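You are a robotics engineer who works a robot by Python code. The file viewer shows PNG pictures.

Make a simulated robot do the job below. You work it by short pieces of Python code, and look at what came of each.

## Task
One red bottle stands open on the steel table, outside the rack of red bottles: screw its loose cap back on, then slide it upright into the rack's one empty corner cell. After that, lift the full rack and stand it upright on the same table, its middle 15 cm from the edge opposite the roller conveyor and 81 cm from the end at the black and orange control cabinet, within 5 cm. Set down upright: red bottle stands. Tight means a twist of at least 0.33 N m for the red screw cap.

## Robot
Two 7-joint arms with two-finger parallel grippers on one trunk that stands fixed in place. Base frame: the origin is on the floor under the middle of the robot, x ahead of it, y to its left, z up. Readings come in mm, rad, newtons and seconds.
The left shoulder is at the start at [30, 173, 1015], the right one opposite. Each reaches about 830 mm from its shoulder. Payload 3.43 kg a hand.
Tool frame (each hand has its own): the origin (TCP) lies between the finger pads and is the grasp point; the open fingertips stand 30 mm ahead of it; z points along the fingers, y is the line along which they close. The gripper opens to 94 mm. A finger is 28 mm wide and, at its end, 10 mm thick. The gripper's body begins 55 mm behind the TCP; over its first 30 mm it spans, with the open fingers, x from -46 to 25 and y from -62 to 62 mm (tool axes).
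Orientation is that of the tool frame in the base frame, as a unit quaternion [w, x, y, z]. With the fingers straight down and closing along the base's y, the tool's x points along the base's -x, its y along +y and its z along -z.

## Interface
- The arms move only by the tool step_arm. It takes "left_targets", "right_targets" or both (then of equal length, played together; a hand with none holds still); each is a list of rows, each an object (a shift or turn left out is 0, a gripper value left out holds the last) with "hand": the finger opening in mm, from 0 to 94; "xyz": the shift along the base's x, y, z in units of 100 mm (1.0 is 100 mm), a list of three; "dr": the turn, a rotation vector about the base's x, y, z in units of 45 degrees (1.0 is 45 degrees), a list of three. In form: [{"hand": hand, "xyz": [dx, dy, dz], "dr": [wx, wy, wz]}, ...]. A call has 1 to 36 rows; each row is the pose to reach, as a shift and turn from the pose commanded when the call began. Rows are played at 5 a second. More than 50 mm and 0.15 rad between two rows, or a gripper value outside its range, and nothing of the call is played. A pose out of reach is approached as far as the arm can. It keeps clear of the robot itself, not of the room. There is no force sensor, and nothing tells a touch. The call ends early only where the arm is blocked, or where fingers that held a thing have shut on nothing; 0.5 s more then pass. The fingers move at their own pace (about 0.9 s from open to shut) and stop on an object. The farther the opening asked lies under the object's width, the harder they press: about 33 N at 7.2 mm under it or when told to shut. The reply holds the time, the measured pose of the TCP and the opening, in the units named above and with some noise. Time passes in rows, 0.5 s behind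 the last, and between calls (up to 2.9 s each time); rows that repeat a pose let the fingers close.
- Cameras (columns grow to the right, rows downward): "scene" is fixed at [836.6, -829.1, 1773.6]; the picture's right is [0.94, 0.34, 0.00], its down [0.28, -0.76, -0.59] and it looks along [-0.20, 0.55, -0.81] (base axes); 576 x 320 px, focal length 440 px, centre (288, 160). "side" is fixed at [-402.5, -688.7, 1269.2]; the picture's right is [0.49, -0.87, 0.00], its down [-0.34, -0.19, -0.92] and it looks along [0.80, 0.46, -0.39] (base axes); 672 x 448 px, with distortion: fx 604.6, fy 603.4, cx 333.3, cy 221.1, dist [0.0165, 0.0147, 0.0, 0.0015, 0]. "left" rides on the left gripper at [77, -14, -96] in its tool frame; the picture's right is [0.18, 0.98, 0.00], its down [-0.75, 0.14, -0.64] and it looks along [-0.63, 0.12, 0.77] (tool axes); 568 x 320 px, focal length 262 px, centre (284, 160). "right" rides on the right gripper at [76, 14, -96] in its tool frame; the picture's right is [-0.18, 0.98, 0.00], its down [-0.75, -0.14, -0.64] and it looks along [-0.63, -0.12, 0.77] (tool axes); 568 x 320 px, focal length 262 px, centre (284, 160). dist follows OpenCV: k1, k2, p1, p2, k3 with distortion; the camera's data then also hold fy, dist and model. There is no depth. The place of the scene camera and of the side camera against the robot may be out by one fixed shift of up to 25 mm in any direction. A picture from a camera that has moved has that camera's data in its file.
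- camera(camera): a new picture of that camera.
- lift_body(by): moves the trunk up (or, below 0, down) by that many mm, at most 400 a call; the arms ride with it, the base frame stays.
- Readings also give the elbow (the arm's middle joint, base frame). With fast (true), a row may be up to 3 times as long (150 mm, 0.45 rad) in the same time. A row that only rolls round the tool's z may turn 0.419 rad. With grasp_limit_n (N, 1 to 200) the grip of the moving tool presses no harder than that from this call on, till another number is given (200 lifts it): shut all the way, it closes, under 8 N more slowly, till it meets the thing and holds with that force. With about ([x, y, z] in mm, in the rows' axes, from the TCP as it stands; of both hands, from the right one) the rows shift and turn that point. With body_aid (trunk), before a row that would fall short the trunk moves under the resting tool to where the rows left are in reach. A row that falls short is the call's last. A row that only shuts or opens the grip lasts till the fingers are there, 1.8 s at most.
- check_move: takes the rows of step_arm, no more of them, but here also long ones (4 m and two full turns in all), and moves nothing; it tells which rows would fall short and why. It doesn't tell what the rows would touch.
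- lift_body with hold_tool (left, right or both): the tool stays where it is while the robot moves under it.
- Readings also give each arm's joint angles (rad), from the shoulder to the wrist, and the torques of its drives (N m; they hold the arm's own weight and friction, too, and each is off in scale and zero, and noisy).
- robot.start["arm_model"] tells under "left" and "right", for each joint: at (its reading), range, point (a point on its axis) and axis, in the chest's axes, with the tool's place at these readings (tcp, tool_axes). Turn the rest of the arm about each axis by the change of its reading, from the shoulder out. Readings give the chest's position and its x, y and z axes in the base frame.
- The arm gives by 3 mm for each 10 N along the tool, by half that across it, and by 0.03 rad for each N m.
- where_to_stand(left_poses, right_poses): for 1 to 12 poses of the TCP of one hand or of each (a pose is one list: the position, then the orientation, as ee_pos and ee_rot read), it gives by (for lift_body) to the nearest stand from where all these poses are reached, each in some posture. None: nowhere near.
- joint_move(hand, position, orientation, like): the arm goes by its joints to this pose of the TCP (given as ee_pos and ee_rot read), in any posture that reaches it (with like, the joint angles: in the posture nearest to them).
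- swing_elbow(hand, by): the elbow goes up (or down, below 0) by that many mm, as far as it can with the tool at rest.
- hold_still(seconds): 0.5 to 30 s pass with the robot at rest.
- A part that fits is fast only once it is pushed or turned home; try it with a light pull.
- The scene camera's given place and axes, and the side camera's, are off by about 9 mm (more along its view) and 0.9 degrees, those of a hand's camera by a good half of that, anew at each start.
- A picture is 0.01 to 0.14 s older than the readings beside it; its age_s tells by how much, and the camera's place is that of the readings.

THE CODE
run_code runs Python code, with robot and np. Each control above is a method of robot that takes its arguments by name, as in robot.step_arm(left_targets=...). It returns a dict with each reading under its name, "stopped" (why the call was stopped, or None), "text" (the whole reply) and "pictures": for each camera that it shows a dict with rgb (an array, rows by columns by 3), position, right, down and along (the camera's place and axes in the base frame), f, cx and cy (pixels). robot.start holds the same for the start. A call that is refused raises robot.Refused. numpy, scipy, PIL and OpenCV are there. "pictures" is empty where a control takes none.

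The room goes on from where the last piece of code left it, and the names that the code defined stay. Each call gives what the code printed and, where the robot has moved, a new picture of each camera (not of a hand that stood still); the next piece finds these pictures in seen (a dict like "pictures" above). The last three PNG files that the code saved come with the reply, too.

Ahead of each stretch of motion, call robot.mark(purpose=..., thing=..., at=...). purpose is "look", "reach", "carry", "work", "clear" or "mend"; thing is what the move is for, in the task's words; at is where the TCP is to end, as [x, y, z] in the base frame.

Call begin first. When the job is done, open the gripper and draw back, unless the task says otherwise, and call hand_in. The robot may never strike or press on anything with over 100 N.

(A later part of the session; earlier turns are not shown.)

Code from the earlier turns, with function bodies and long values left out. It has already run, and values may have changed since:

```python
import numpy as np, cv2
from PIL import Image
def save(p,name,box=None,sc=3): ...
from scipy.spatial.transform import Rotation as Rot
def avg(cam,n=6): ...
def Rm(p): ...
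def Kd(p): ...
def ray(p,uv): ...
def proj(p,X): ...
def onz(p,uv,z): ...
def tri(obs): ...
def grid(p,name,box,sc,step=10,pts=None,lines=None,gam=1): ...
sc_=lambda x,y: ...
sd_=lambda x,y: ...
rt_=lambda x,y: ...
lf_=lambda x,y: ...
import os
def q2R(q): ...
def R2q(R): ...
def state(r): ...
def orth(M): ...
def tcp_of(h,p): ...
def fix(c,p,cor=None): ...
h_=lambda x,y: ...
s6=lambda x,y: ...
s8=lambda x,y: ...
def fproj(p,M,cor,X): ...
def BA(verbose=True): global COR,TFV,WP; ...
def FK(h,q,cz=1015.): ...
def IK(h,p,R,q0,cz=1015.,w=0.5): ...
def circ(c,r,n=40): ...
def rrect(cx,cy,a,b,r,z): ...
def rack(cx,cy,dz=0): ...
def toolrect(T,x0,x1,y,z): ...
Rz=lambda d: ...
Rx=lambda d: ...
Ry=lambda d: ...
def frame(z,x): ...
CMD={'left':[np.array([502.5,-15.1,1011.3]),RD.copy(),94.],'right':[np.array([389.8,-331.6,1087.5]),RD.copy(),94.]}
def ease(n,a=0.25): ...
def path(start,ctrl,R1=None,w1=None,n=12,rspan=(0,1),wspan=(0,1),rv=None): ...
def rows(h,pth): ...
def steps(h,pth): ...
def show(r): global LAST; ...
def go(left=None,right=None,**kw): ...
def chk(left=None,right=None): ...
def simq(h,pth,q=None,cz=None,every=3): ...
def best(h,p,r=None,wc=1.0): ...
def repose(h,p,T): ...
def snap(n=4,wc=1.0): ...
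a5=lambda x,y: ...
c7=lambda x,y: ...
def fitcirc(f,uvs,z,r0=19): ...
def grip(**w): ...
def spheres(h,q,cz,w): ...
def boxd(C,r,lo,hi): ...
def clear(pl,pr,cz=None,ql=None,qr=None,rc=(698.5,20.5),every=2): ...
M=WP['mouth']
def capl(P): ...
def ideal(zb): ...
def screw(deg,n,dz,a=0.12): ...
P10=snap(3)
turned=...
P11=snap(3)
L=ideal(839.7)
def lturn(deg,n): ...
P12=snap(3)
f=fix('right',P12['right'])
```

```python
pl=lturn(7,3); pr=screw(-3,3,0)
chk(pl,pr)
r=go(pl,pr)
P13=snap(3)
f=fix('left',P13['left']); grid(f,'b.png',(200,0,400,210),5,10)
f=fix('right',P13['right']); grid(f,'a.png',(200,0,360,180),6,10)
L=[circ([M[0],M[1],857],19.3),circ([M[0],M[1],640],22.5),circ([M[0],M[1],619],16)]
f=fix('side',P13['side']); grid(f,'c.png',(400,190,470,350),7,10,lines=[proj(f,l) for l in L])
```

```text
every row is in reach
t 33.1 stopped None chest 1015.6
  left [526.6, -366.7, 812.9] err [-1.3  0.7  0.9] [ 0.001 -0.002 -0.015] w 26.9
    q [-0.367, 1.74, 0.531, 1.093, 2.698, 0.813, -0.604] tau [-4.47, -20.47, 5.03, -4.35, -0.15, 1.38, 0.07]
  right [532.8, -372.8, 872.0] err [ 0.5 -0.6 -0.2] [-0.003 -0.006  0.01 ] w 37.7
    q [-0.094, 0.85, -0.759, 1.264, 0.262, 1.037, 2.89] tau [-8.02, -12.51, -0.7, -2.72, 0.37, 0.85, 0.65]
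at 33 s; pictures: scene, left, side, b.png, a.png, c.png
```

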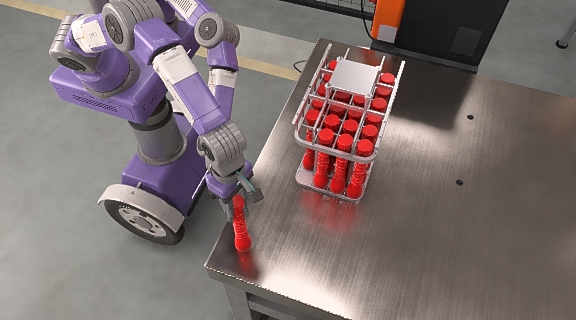

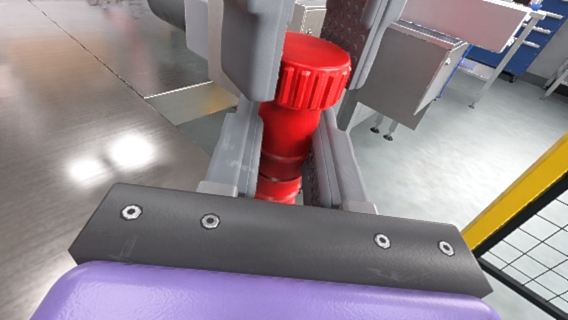

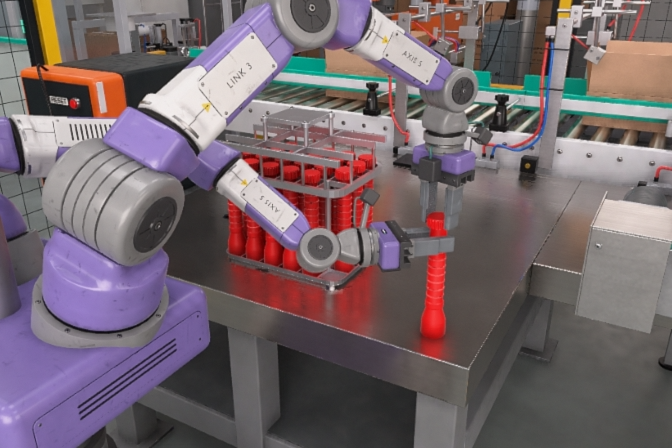

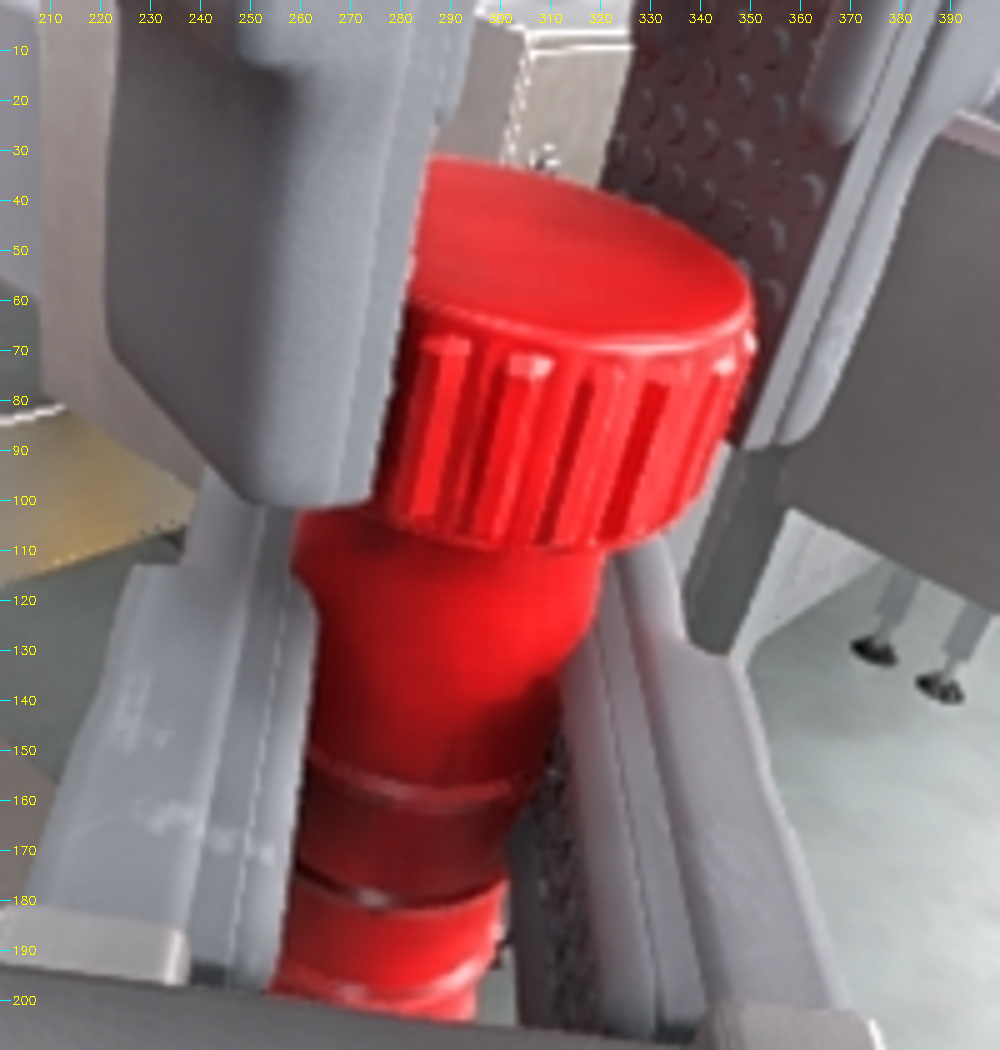

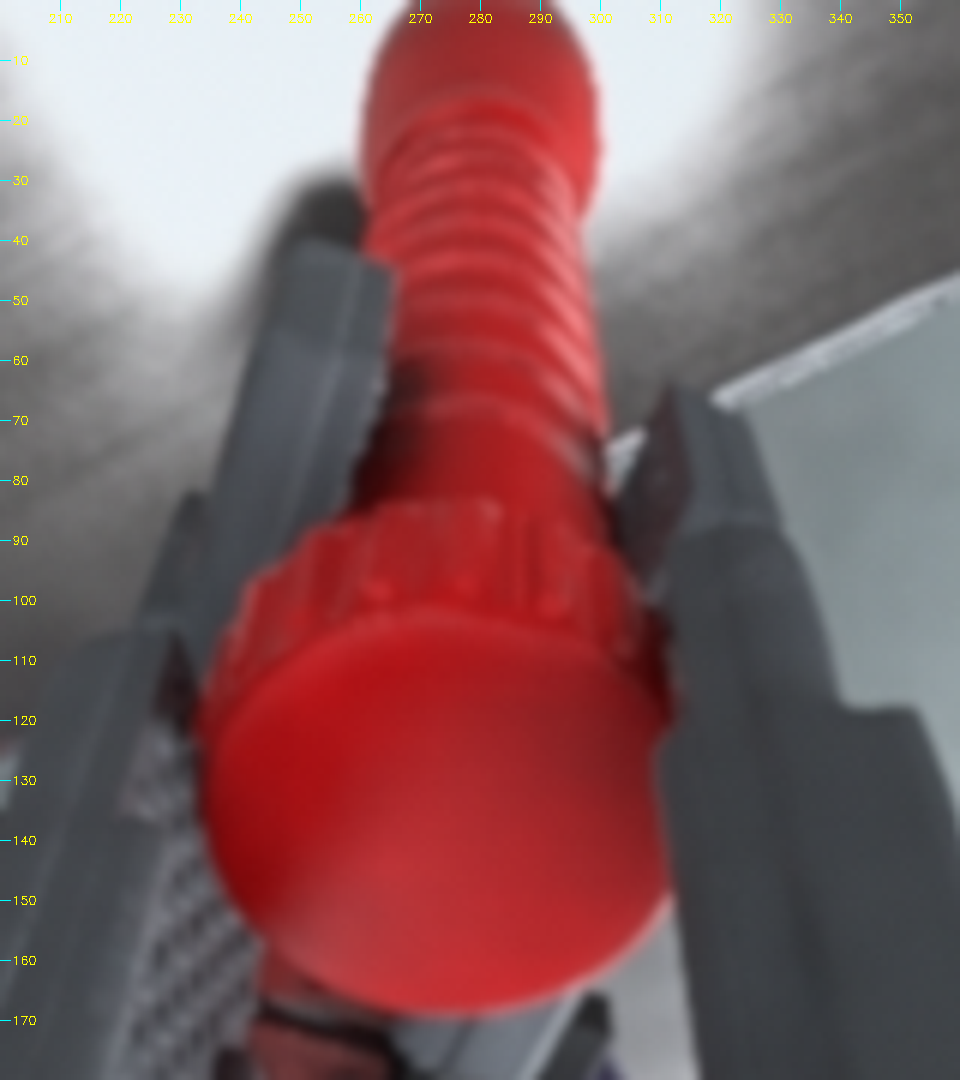

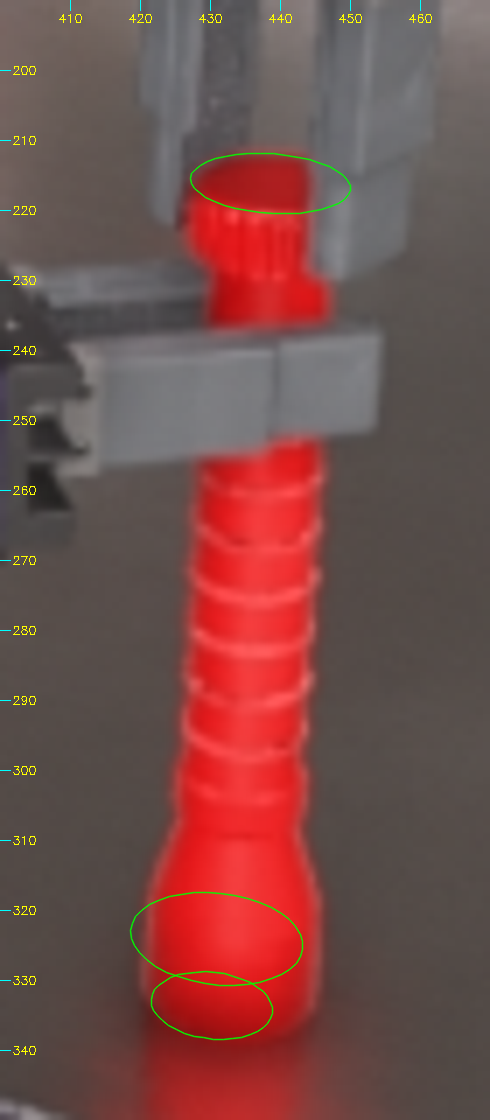

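```python
d=CMD['left'][1][:,2]; p0=CMD['left'][0]
dV=np.array([np.cos(np.radians(-55)),np.sin(np.radians(-55)),0]); RV=frame(dV,[0,0,1])
robot.mark(purpose='clear',thing='red bottle',at=[440,-240,812])
st=[p0,CMD['left'][1],60.]
pl=[st]+path(st,[p0-d*90,[440,-240,812]],RV,n=8,rspan=(0.3,1))
print(steps('left',pl)); chk(pl)
r=go(left=pl)
def lift(by,**kw):
    r=robot.lift_body(by=by,**kw); ht=kw.get('hold_tool')
    for h in CMD:
        if ht not in(h,'both'): CMD[h][0]=CMD[h][0]+[0,0,by]
    show(r); print(r['trunk travel left (down, up)']); return r
if not r['stopped'] and r['left_width']>55:
    robot.mark(purpose='carry',thing='red bottle',at=[621,-108,875])
    r=lift(208)
    P14=snap(4)
    def botl(T,tilt=(0,0)):
        out=[]
        for z,rr in((16,19.3),(33,19.7),(222,22.5),(240,22.5),(253,17)):
            out.append(circ([-0.8+tilt[0]*(z-24),0.3+tilt[1]*(z-24),z],rr)@T[1].T+T[0])
        return out
    L=botl(P14['Tright'])
    f=fix('right',P14['right']); grid(f,'a.png',(200,0,360,180),7,10,lines=[proj(f,l) for l in L])
    f=fix('side',P14['side']); grid(f,'b.png',(400,80,490,250),8,10,lines=[proj(f,l) for l in L])
    f=fix('scene',P14['scene']); grid(f,'c.png',(195,120,275,220),12,10,lines=[proj(f,l) for l in L])
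```

```text
(np.float64(25.9), 0.029)
every row is in reach
t 36.0 stopped None chest 1015.6
  left [438.7, -240.8, 811.7] err [-1.3 -0.8 -0.3] [0.002 0.001 0.003] w 60.1
    q [-0.086, 1.477, 0.422, 1.841, 2.541, 1.14, -0.665] tau [-5.2, -14.75, 5.55, -1.35, -0.75, 0.79, 0.06]
  right [530.9, -371.5, 873.2] err [-1.4  0.7  1. ] [ 0.     0.002 -0.   ] w 37.7
    q [-0.093, 0.853, -0.761, 1.255, 0.264, 1.052, 2.899] tau [-7.05, -12.98, -1.2, -4.18, -0.06, -0.03, -0.02]
t 39.1 stopped None chest 1223.4
  left [439.8, -239.1, 1018.1] err [-0.2  0.9 -1.9] [0.002 0.001 0.003] w 60.1
    q [-0.084, 1.48, 0.421, 1.84, 2.538, 1.14, -0.663] tau [-5.04, -15.8, 5.55, -0.6, -0.59, 0.81, -0.01]
  right [531.1, -372.8, 1079.4] err [-1.2 -0.6 -0.8] [ 0.     0.002 -0.   ] w 37.7
    q [-0.094, 0.857, -0.763, 1.257, 0.269, 1.049, 2.897] tau [-7.7, -13.39, -1.21, -4.4, -0.17, 0.08, 0.05]
[-340.0, 70.0]
at 39 s; pictures: scene, right, left, side, a.png, b.png, c.png
```

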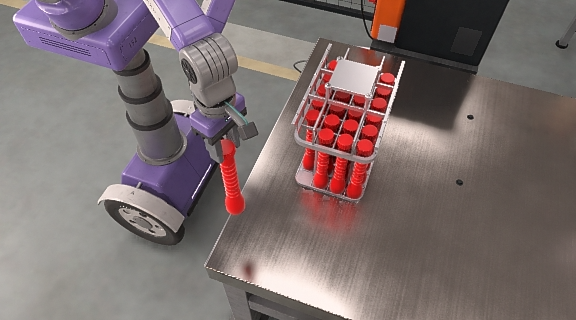

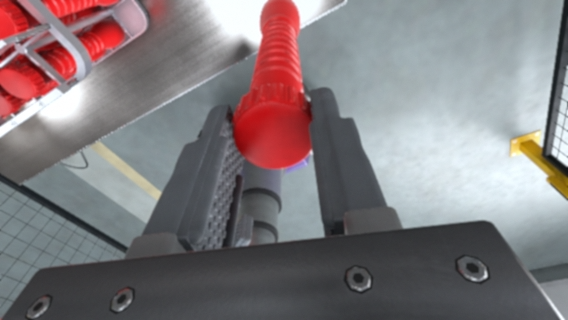

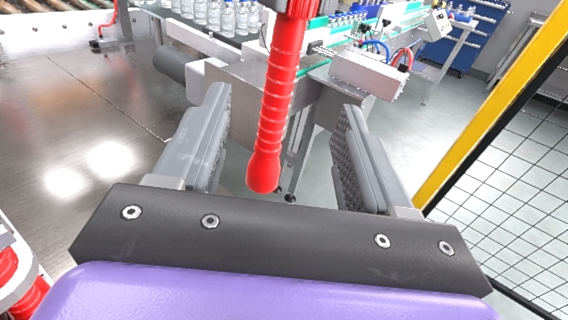

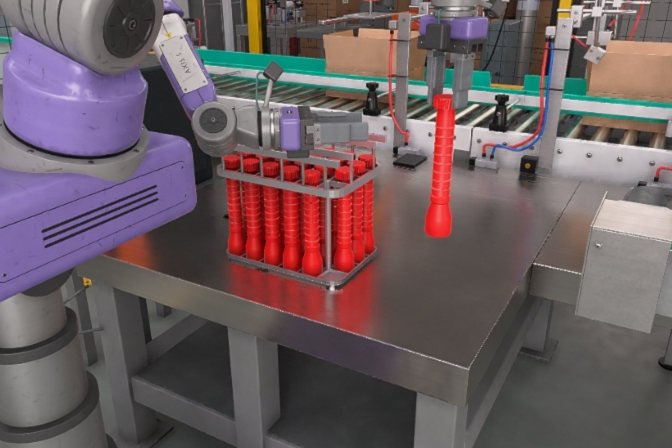

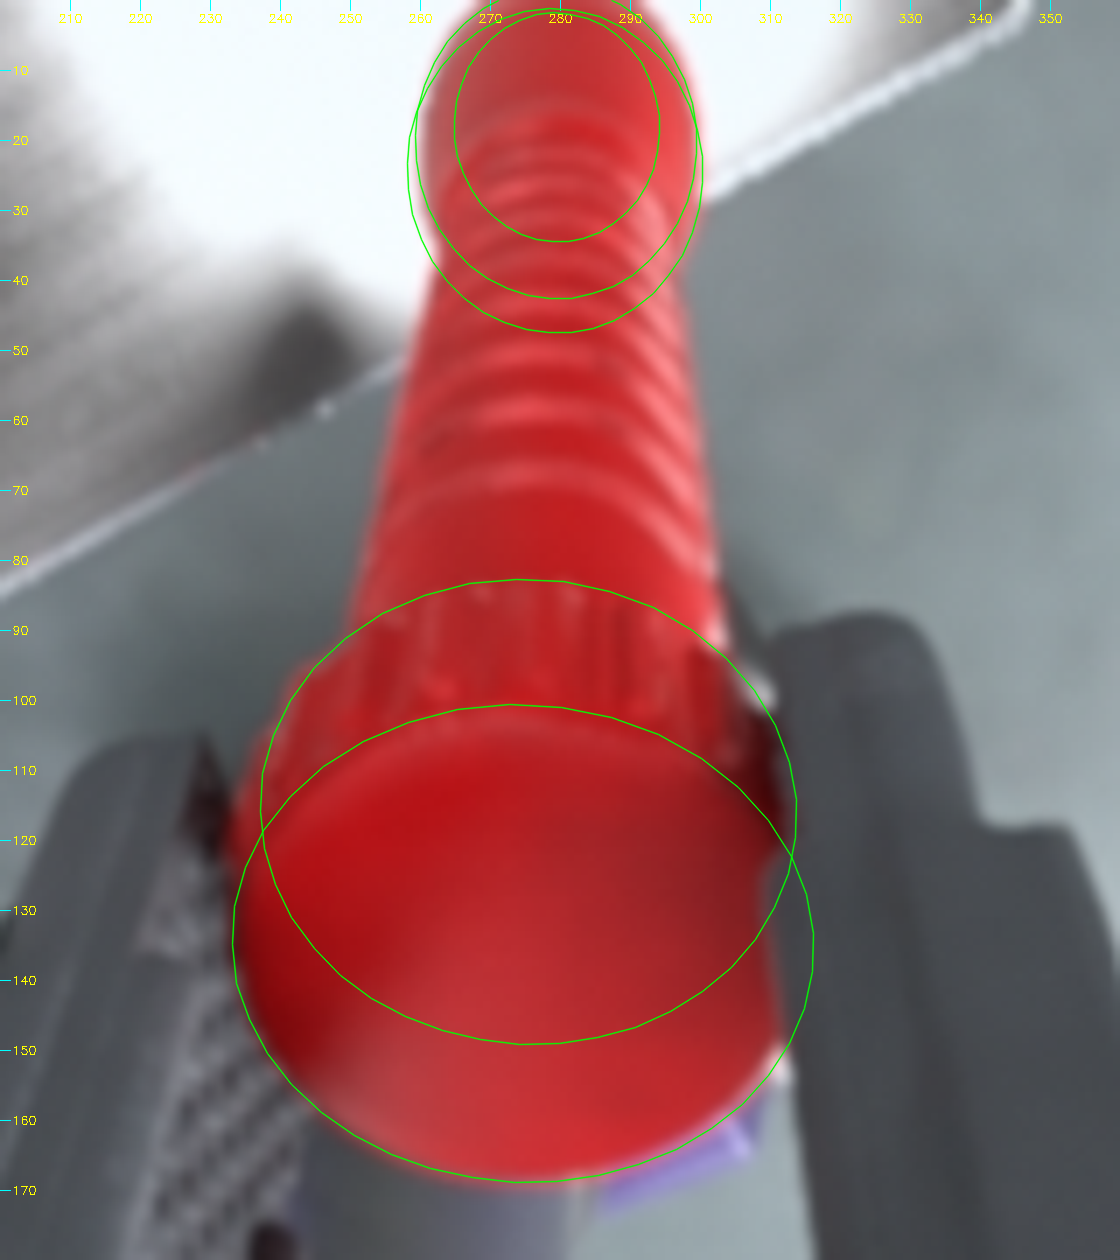

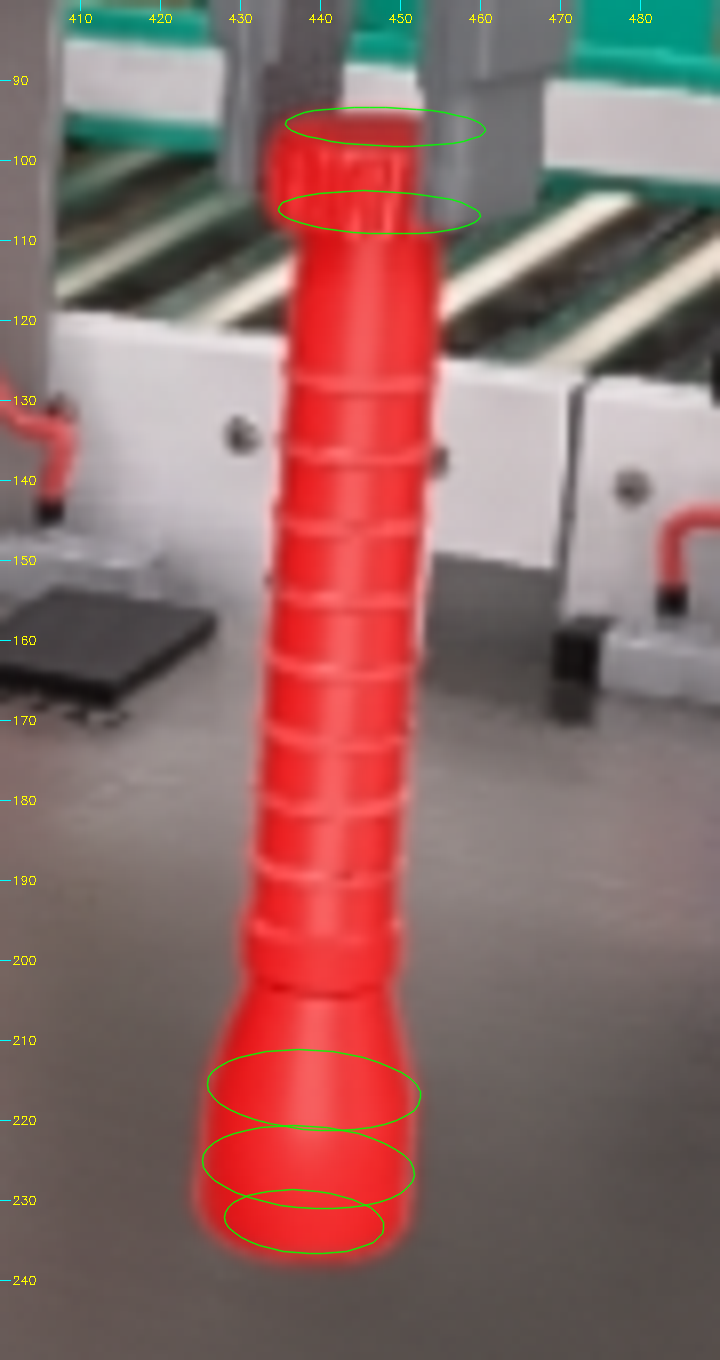

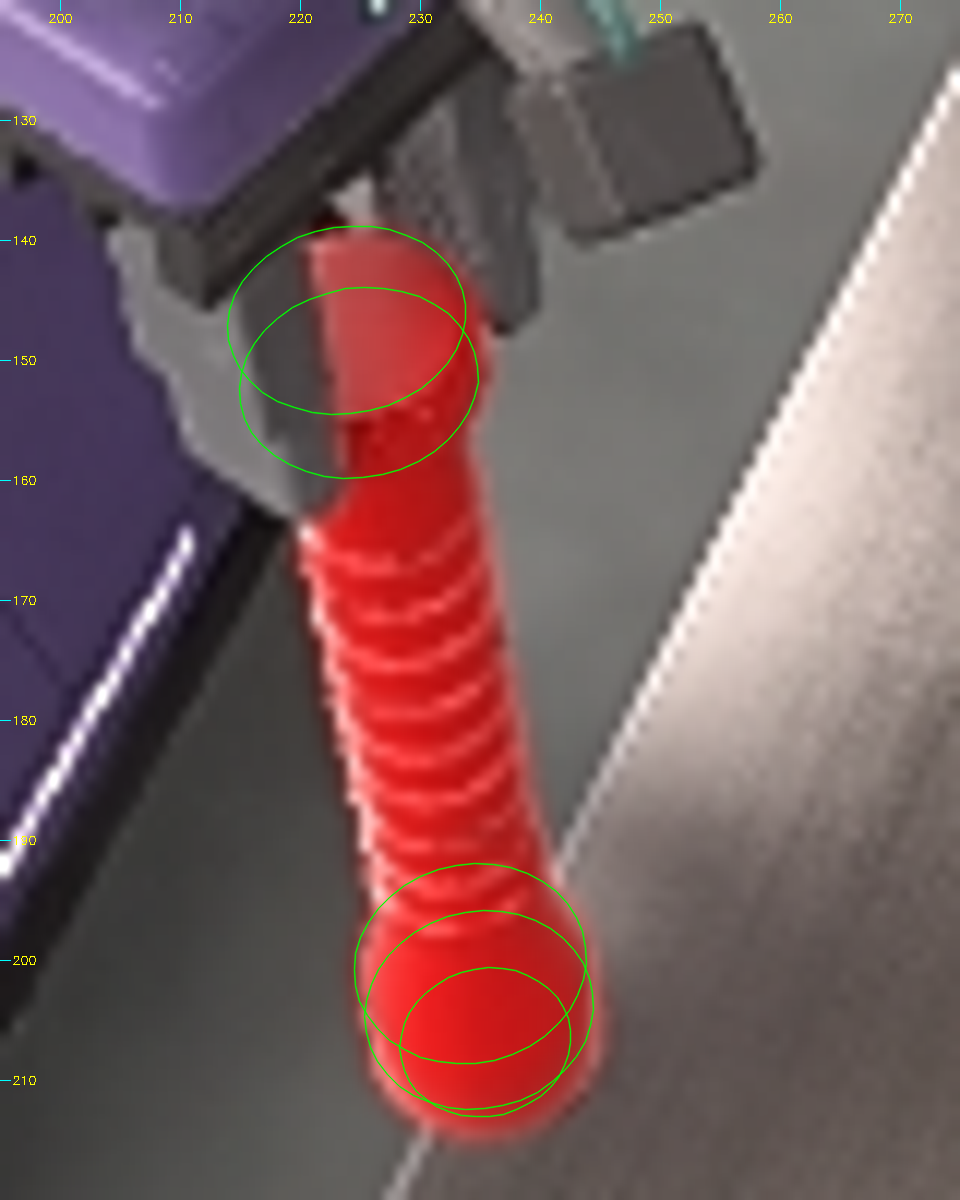

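```python
yaw=158-355
pr=path(CMD['right'],[[575,-330,1168],[620.5,-220,1170],[620.5,-108.8,1168]],rv=np.radians([0,0,-yaw]),n=31)
pl=path(CMD['left'],[[430,-60,1000],[485,60,905]],n=18); pl+= [pl[-1]]*13
print(steps('left',pl),steps('right',pr),pr[-1][1].round(4)); clear(pl,pr,every=4)
t=robot.check_move(left_targets=rows('left',pl),right_targets=rows('right',pr))['text']; print(t)
print(rows('right',pr)[-6:])
```

```text
(np.float64(24.5), 0.0) (np.float64(13.3), 0.148) [[-1. -0.  0.]
 [-0.  1.  0.]
 [ 0.  0. -1.]]
0 arms 100 rack L 163 R 244 ik 0.0 0.0 [ 440. -237. 1020.] [ 533. -372. 1081.]
4 arms 154 rack L 135 R 246 ik 0.0 0.0 [ 439. -173. 1010.] [ 541. -363. 1097.]
8 arms 226 rack L 110 R 249 ik 0.0 0.0 [446. -79. 983.] [ 561. -334. 1128.]
12 arms 237 rack L 71 R 248 ik 0.0 0.0 [465.   7. 942.] [ 583. -291. 1151.]
16 arms 237 rack L 44 R 241 ik 0.0 0.0 [484.  58. 907.] [ 600. -242. 1163.]
20 arms 237 rack L 43 R 217 ik 0.0 0.0 [485.  60. 905.] [ 613. -190. 1168.]
24 arms 237 rack L 43 R 190 ik 0.0 0.0 [485.  60. 905.] [ 619. -140. 1168.]
28 arms 237 rack L 43 R 181 ik 0.0 0.0 [485.  60. 905.] [ 620. -112. 1168.]
30 arms 237 rack L 43 R 180 ik 0.0 0.0 [485.  60. 905.] [ 620. -109. 1168.]
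[ 0.42  1.41 -0.02  1.68  1.77  1.3  -0.15] [-0.22  1.08 -0.1   0.61 -0.26  1.51  0.19]
right hand would fall short: row 26 (row 26: joint 7 at its end (1 is at the shoulder); short by 5.0 mm and 3.211 rad; another posture of the arm reaches the last pose; with body_aid the robot looks for a place from which the rows are in reach)
[{'xyz': [0.876904456520806, 2.4192880205437306, 0.8807934475562251], 'dr': [-0.0, -0.0, -3.925918217905732]}, {'xyz': [0.8801734384821737, 2.4967206984812043, 0.8798553770790136], 'dr': [-0.0, -0.0, -3.816587659459668]}, {'xyz': [0.8817397688375342, 2.5569774619777093, 0.8789578633714131], 'dr': [-0.0, -0.0, -3.7315527806682853]}, {'xyz': [0.8823265421490589, 2.6000275991773782, 0.8782446480500881], 'dr': [-0.0, -0.0, -3.6708135815315837]}, {'xyz': [0.8824631127665441, 2.6258593935355066, 0.8777929246875987], 'dr': [-0.0, -0.0, -3.6343700620495625]}, {'xyz': [0.8824724468381282, 2.634470059369893, 0.8776388888888869], 'dr': [-0.0, -0.0, -3.6222222222222227]}]
at 39 s; pictures: scene, side
```

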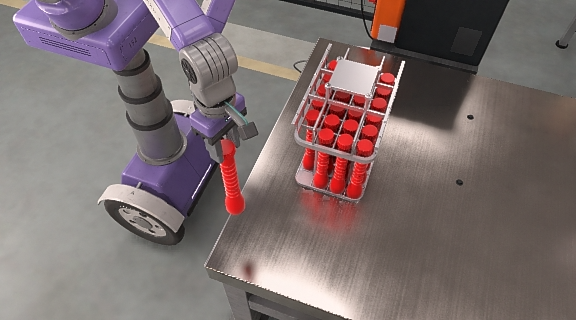

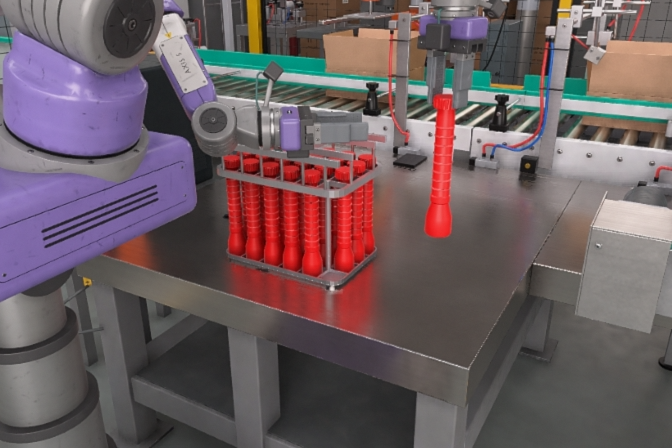

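```python
def rows(h,pth):
    p0,R0,w0=CMD[h]; out=[]; prev=np.zeros(3)
    for p,R,w in pth:
        v=Rot.from_matrix(R@R0.T).as_rotvec(); a=np.linalg.norm(v)
        if a>1e-6:
            v2=v*(a-2*np.pi)/a
            if np.linalg.norm(v2-prev)<np.linalg.norm(v-prev): v=v2
        prev=v
        d={'xyz':[float(x) for x in (p-p0)/100],'dr':[float(x) for x in v/(np.pi/4)]}
        if abs(w-w0)>1e-6: d['hand']=float(w)
        out.append(d)
    return out
def ok(pl=None,pr=None):
    a={}
    if pl: a['left_targets']=rows('left',pl)
    if pr: a['right_targets']=rows('right',pr)
    t=robot.check_move(**a)['text']; print(t); return t.startswith('every row')
def cell(cx=698.7,cy=20.4):
    L=[rrect(cx,cy,111,162.5,30,837.5),rrect(cx,cy,103,154.5,22,837.5)]
    for x in(-110.5,-103.5,-53,-50): L.append(np.array([[cx+x,cy-162,903.6],[cx+x,cy,903.6]]))
    L.append(np.array([[cx-103,cy-103,837],[cx-51.5,cy-103,837],[cx-51.5,cy-154.5,837]]))
    return L
if ok(pl,pr):
    r=go(pl,pr)
    P15=snap(4); print(P15['Tright'][0])
    L=botl(P15['Tright'])[2:]+cell()
    f=fix('right',P15['right']); grid(f,'a.png',(200,0,380,110),8,10,lines=[proj(f,l) for l in L])
    f=fix('left',P15['left']); grid(f,'b.png',(190,0,370,140),8,10,lines=[proj(f,l[14:22] if len(l)==29 else l) for l in L])
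    f=fix('scene',P15['scene']); grid(f,'c.png',(280,85,350,160),14,10,lines=[proj(f,l) for l in L])
```

```text
every row is in reach
t 45.5 stopped None chest 1223.5
  left [485.9, 60.8, 904.6] err [ 0.9  0.8 -0.4] [ 0.    -0.     0.005] w 60.1
    q [0.445, 1.414, 0.002, 1.679, 1.756, 1.276, -0.159] tau [-5.06, -15.3, 3.31, -0.17, -0.21, 1.13, 0.0]
  right [619.9, -109.4, 1168.5] err [-0.6 -0.6  0.5] [ 0.002 -0.002 -0.   ] w 37.7
    q [-0.216, 1.073, -0.099, 0.63, -0.258, 1.501, 0.194] tau [-7.47, -15.01, 0.78, -4.52, 0.06, 0.09, -0.1]
[ 619.745 -109.429 1168.242]
at 46 s; pictures: scene, right, left, side, a.png, b.png, c.png
```

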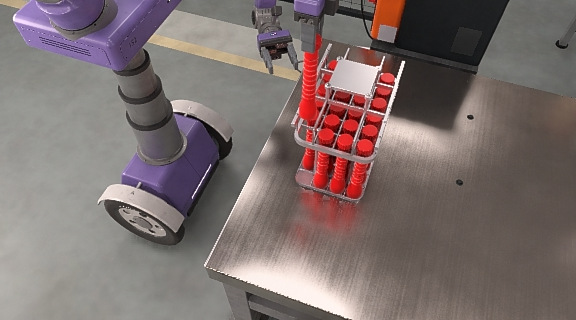

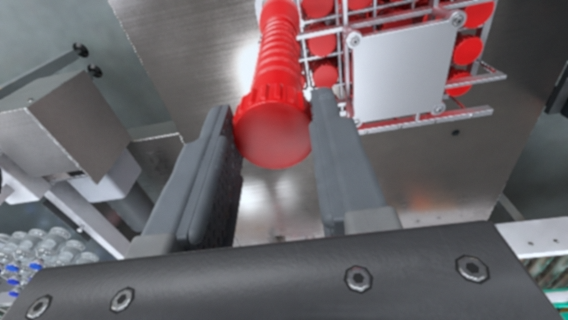

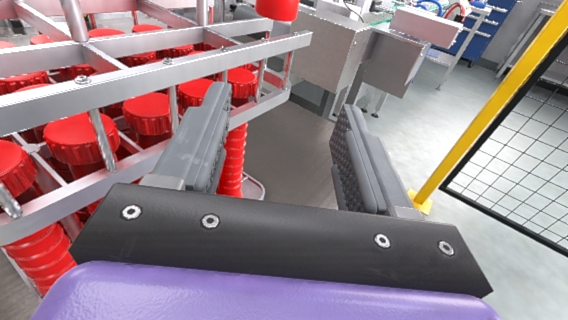

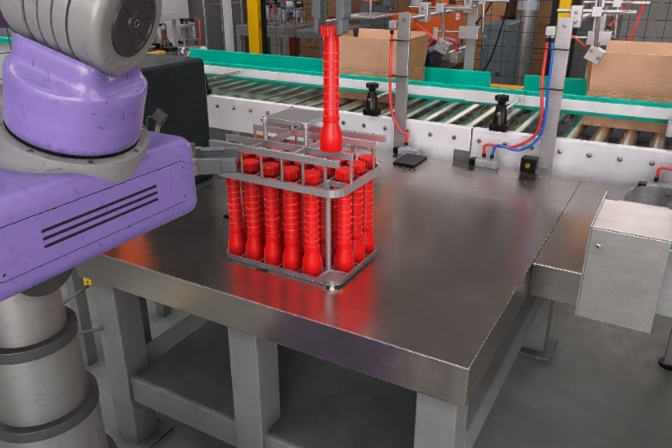

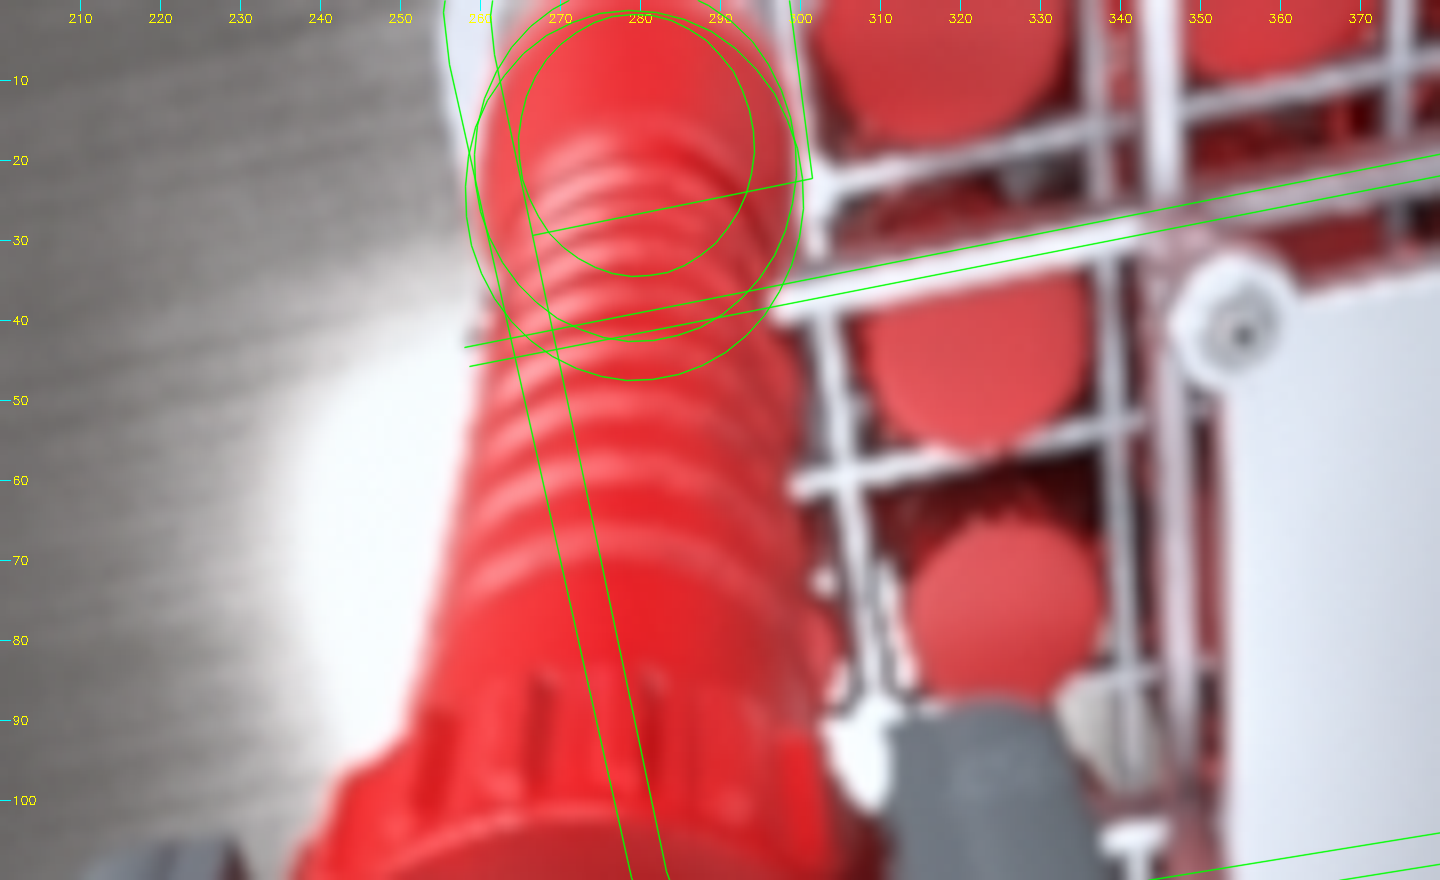

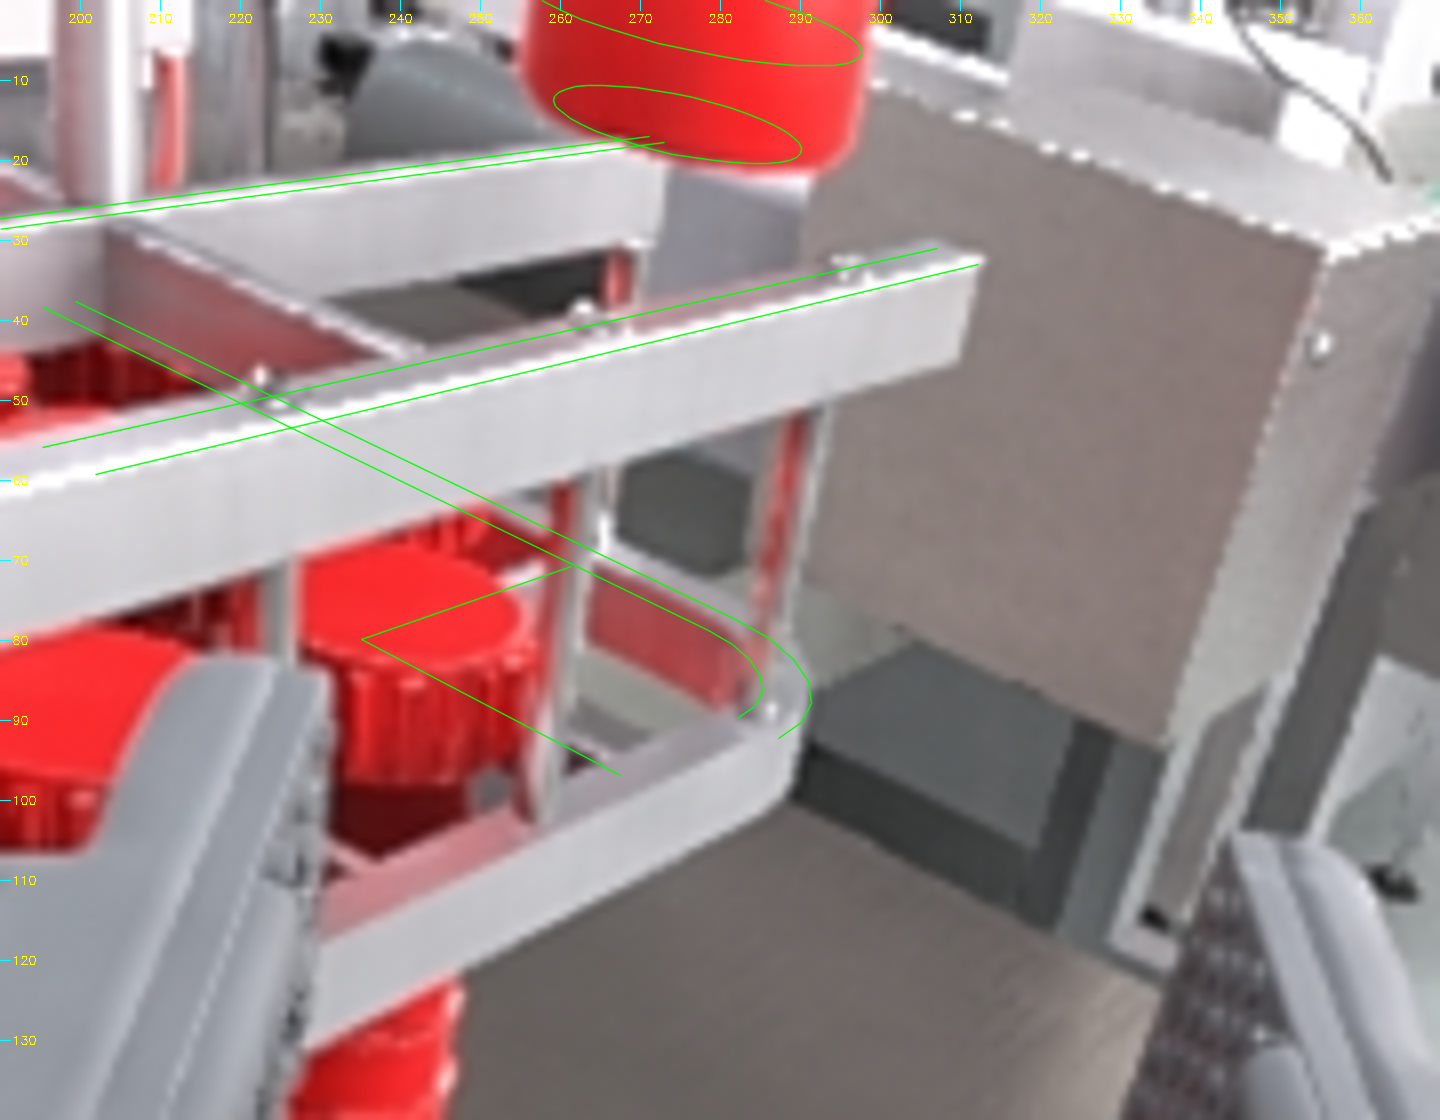

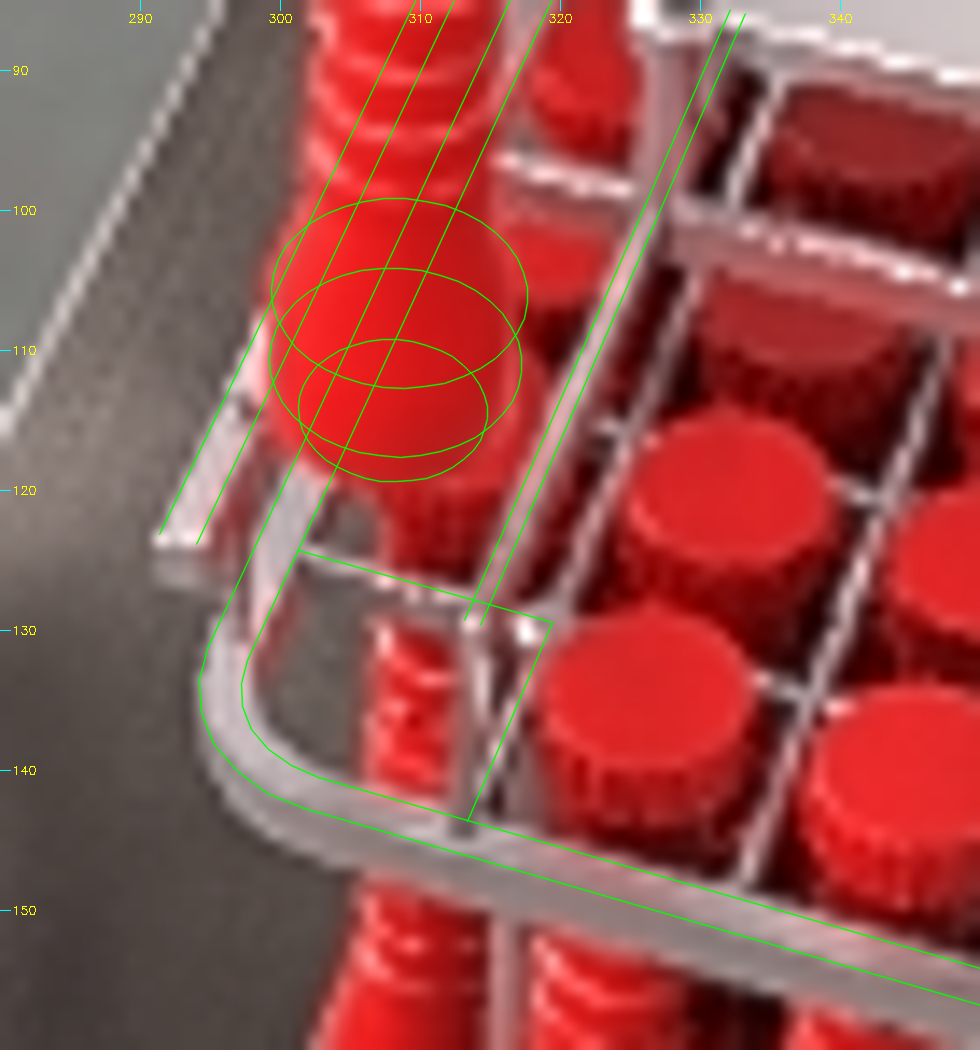

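```python
pr=path(CMD['right'],[[621.2,-108.6,1160],[621.2,-108.6,1097]],n=7)
if ok(None,pr):
    r=go(right=pr)
    P16=snap(4); print(P16['Tright'][0])
    L=[circ([620.7,-109,z],rr) for z,rr in((843,17),(855,22),(875,22))]+cell()
    f=fix('right',P16['right']); grid(f,'a.png',(200,0,380,110),7,10,lines=[proj(f,l) for l in L])
    f=fix('left',P16['left']); grid(f,'b.png',(210,10,340,130),8,10,lines=[proj(f,l[14:22] if len(l)==29 else l) for l in L])
    f=fix('scene',P16['scene']); grid(f,'l.png',(280,95,340,160),12,10,lines=[proj(f,l) for l in L])
    f=fix('side',P16['side']); grid(f,'r.png',(300,140,365,205),12,10,lines=[proj(f,l) for l in L])
    Image.fromarray(np.hstack([np.array(Image.open('l.png')),np.array(Image.open('r.png'))])).save('c.png'); os.remove('l.png'); os.remove('r.png')
```

```text
every row is in reach
t 47.4 stopped None chest 1223.5
  left [485.9, 60.7, 904.6] err [ 0.9  0.7 -0.4] [-0.    -0.     0.001] w 60.1
    q [0.445, 1.414, 0.002, 1.679, 1.756, 1.276, -0.159] tau [-5.23, -15.04, 3.4, -0.31, -0.19, 1.09, 0.04]
  right [620.3, -108.5, 1097.8] err [-0.9  0.1  0.8] [ 0.     0.    -0.002] w 37.7
    q [-0.187, 1.107, -0.106, 0.792, -0.26, 1.302, 0.216] tau [-8.1, -15.94, 1.06, -4.21, -0.01, -0.08, -0.05]
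[ 620.754 -108.218 1097.609]
at 47 s; pictures: scene, right, left, side, a.png, b.png, c.png
```

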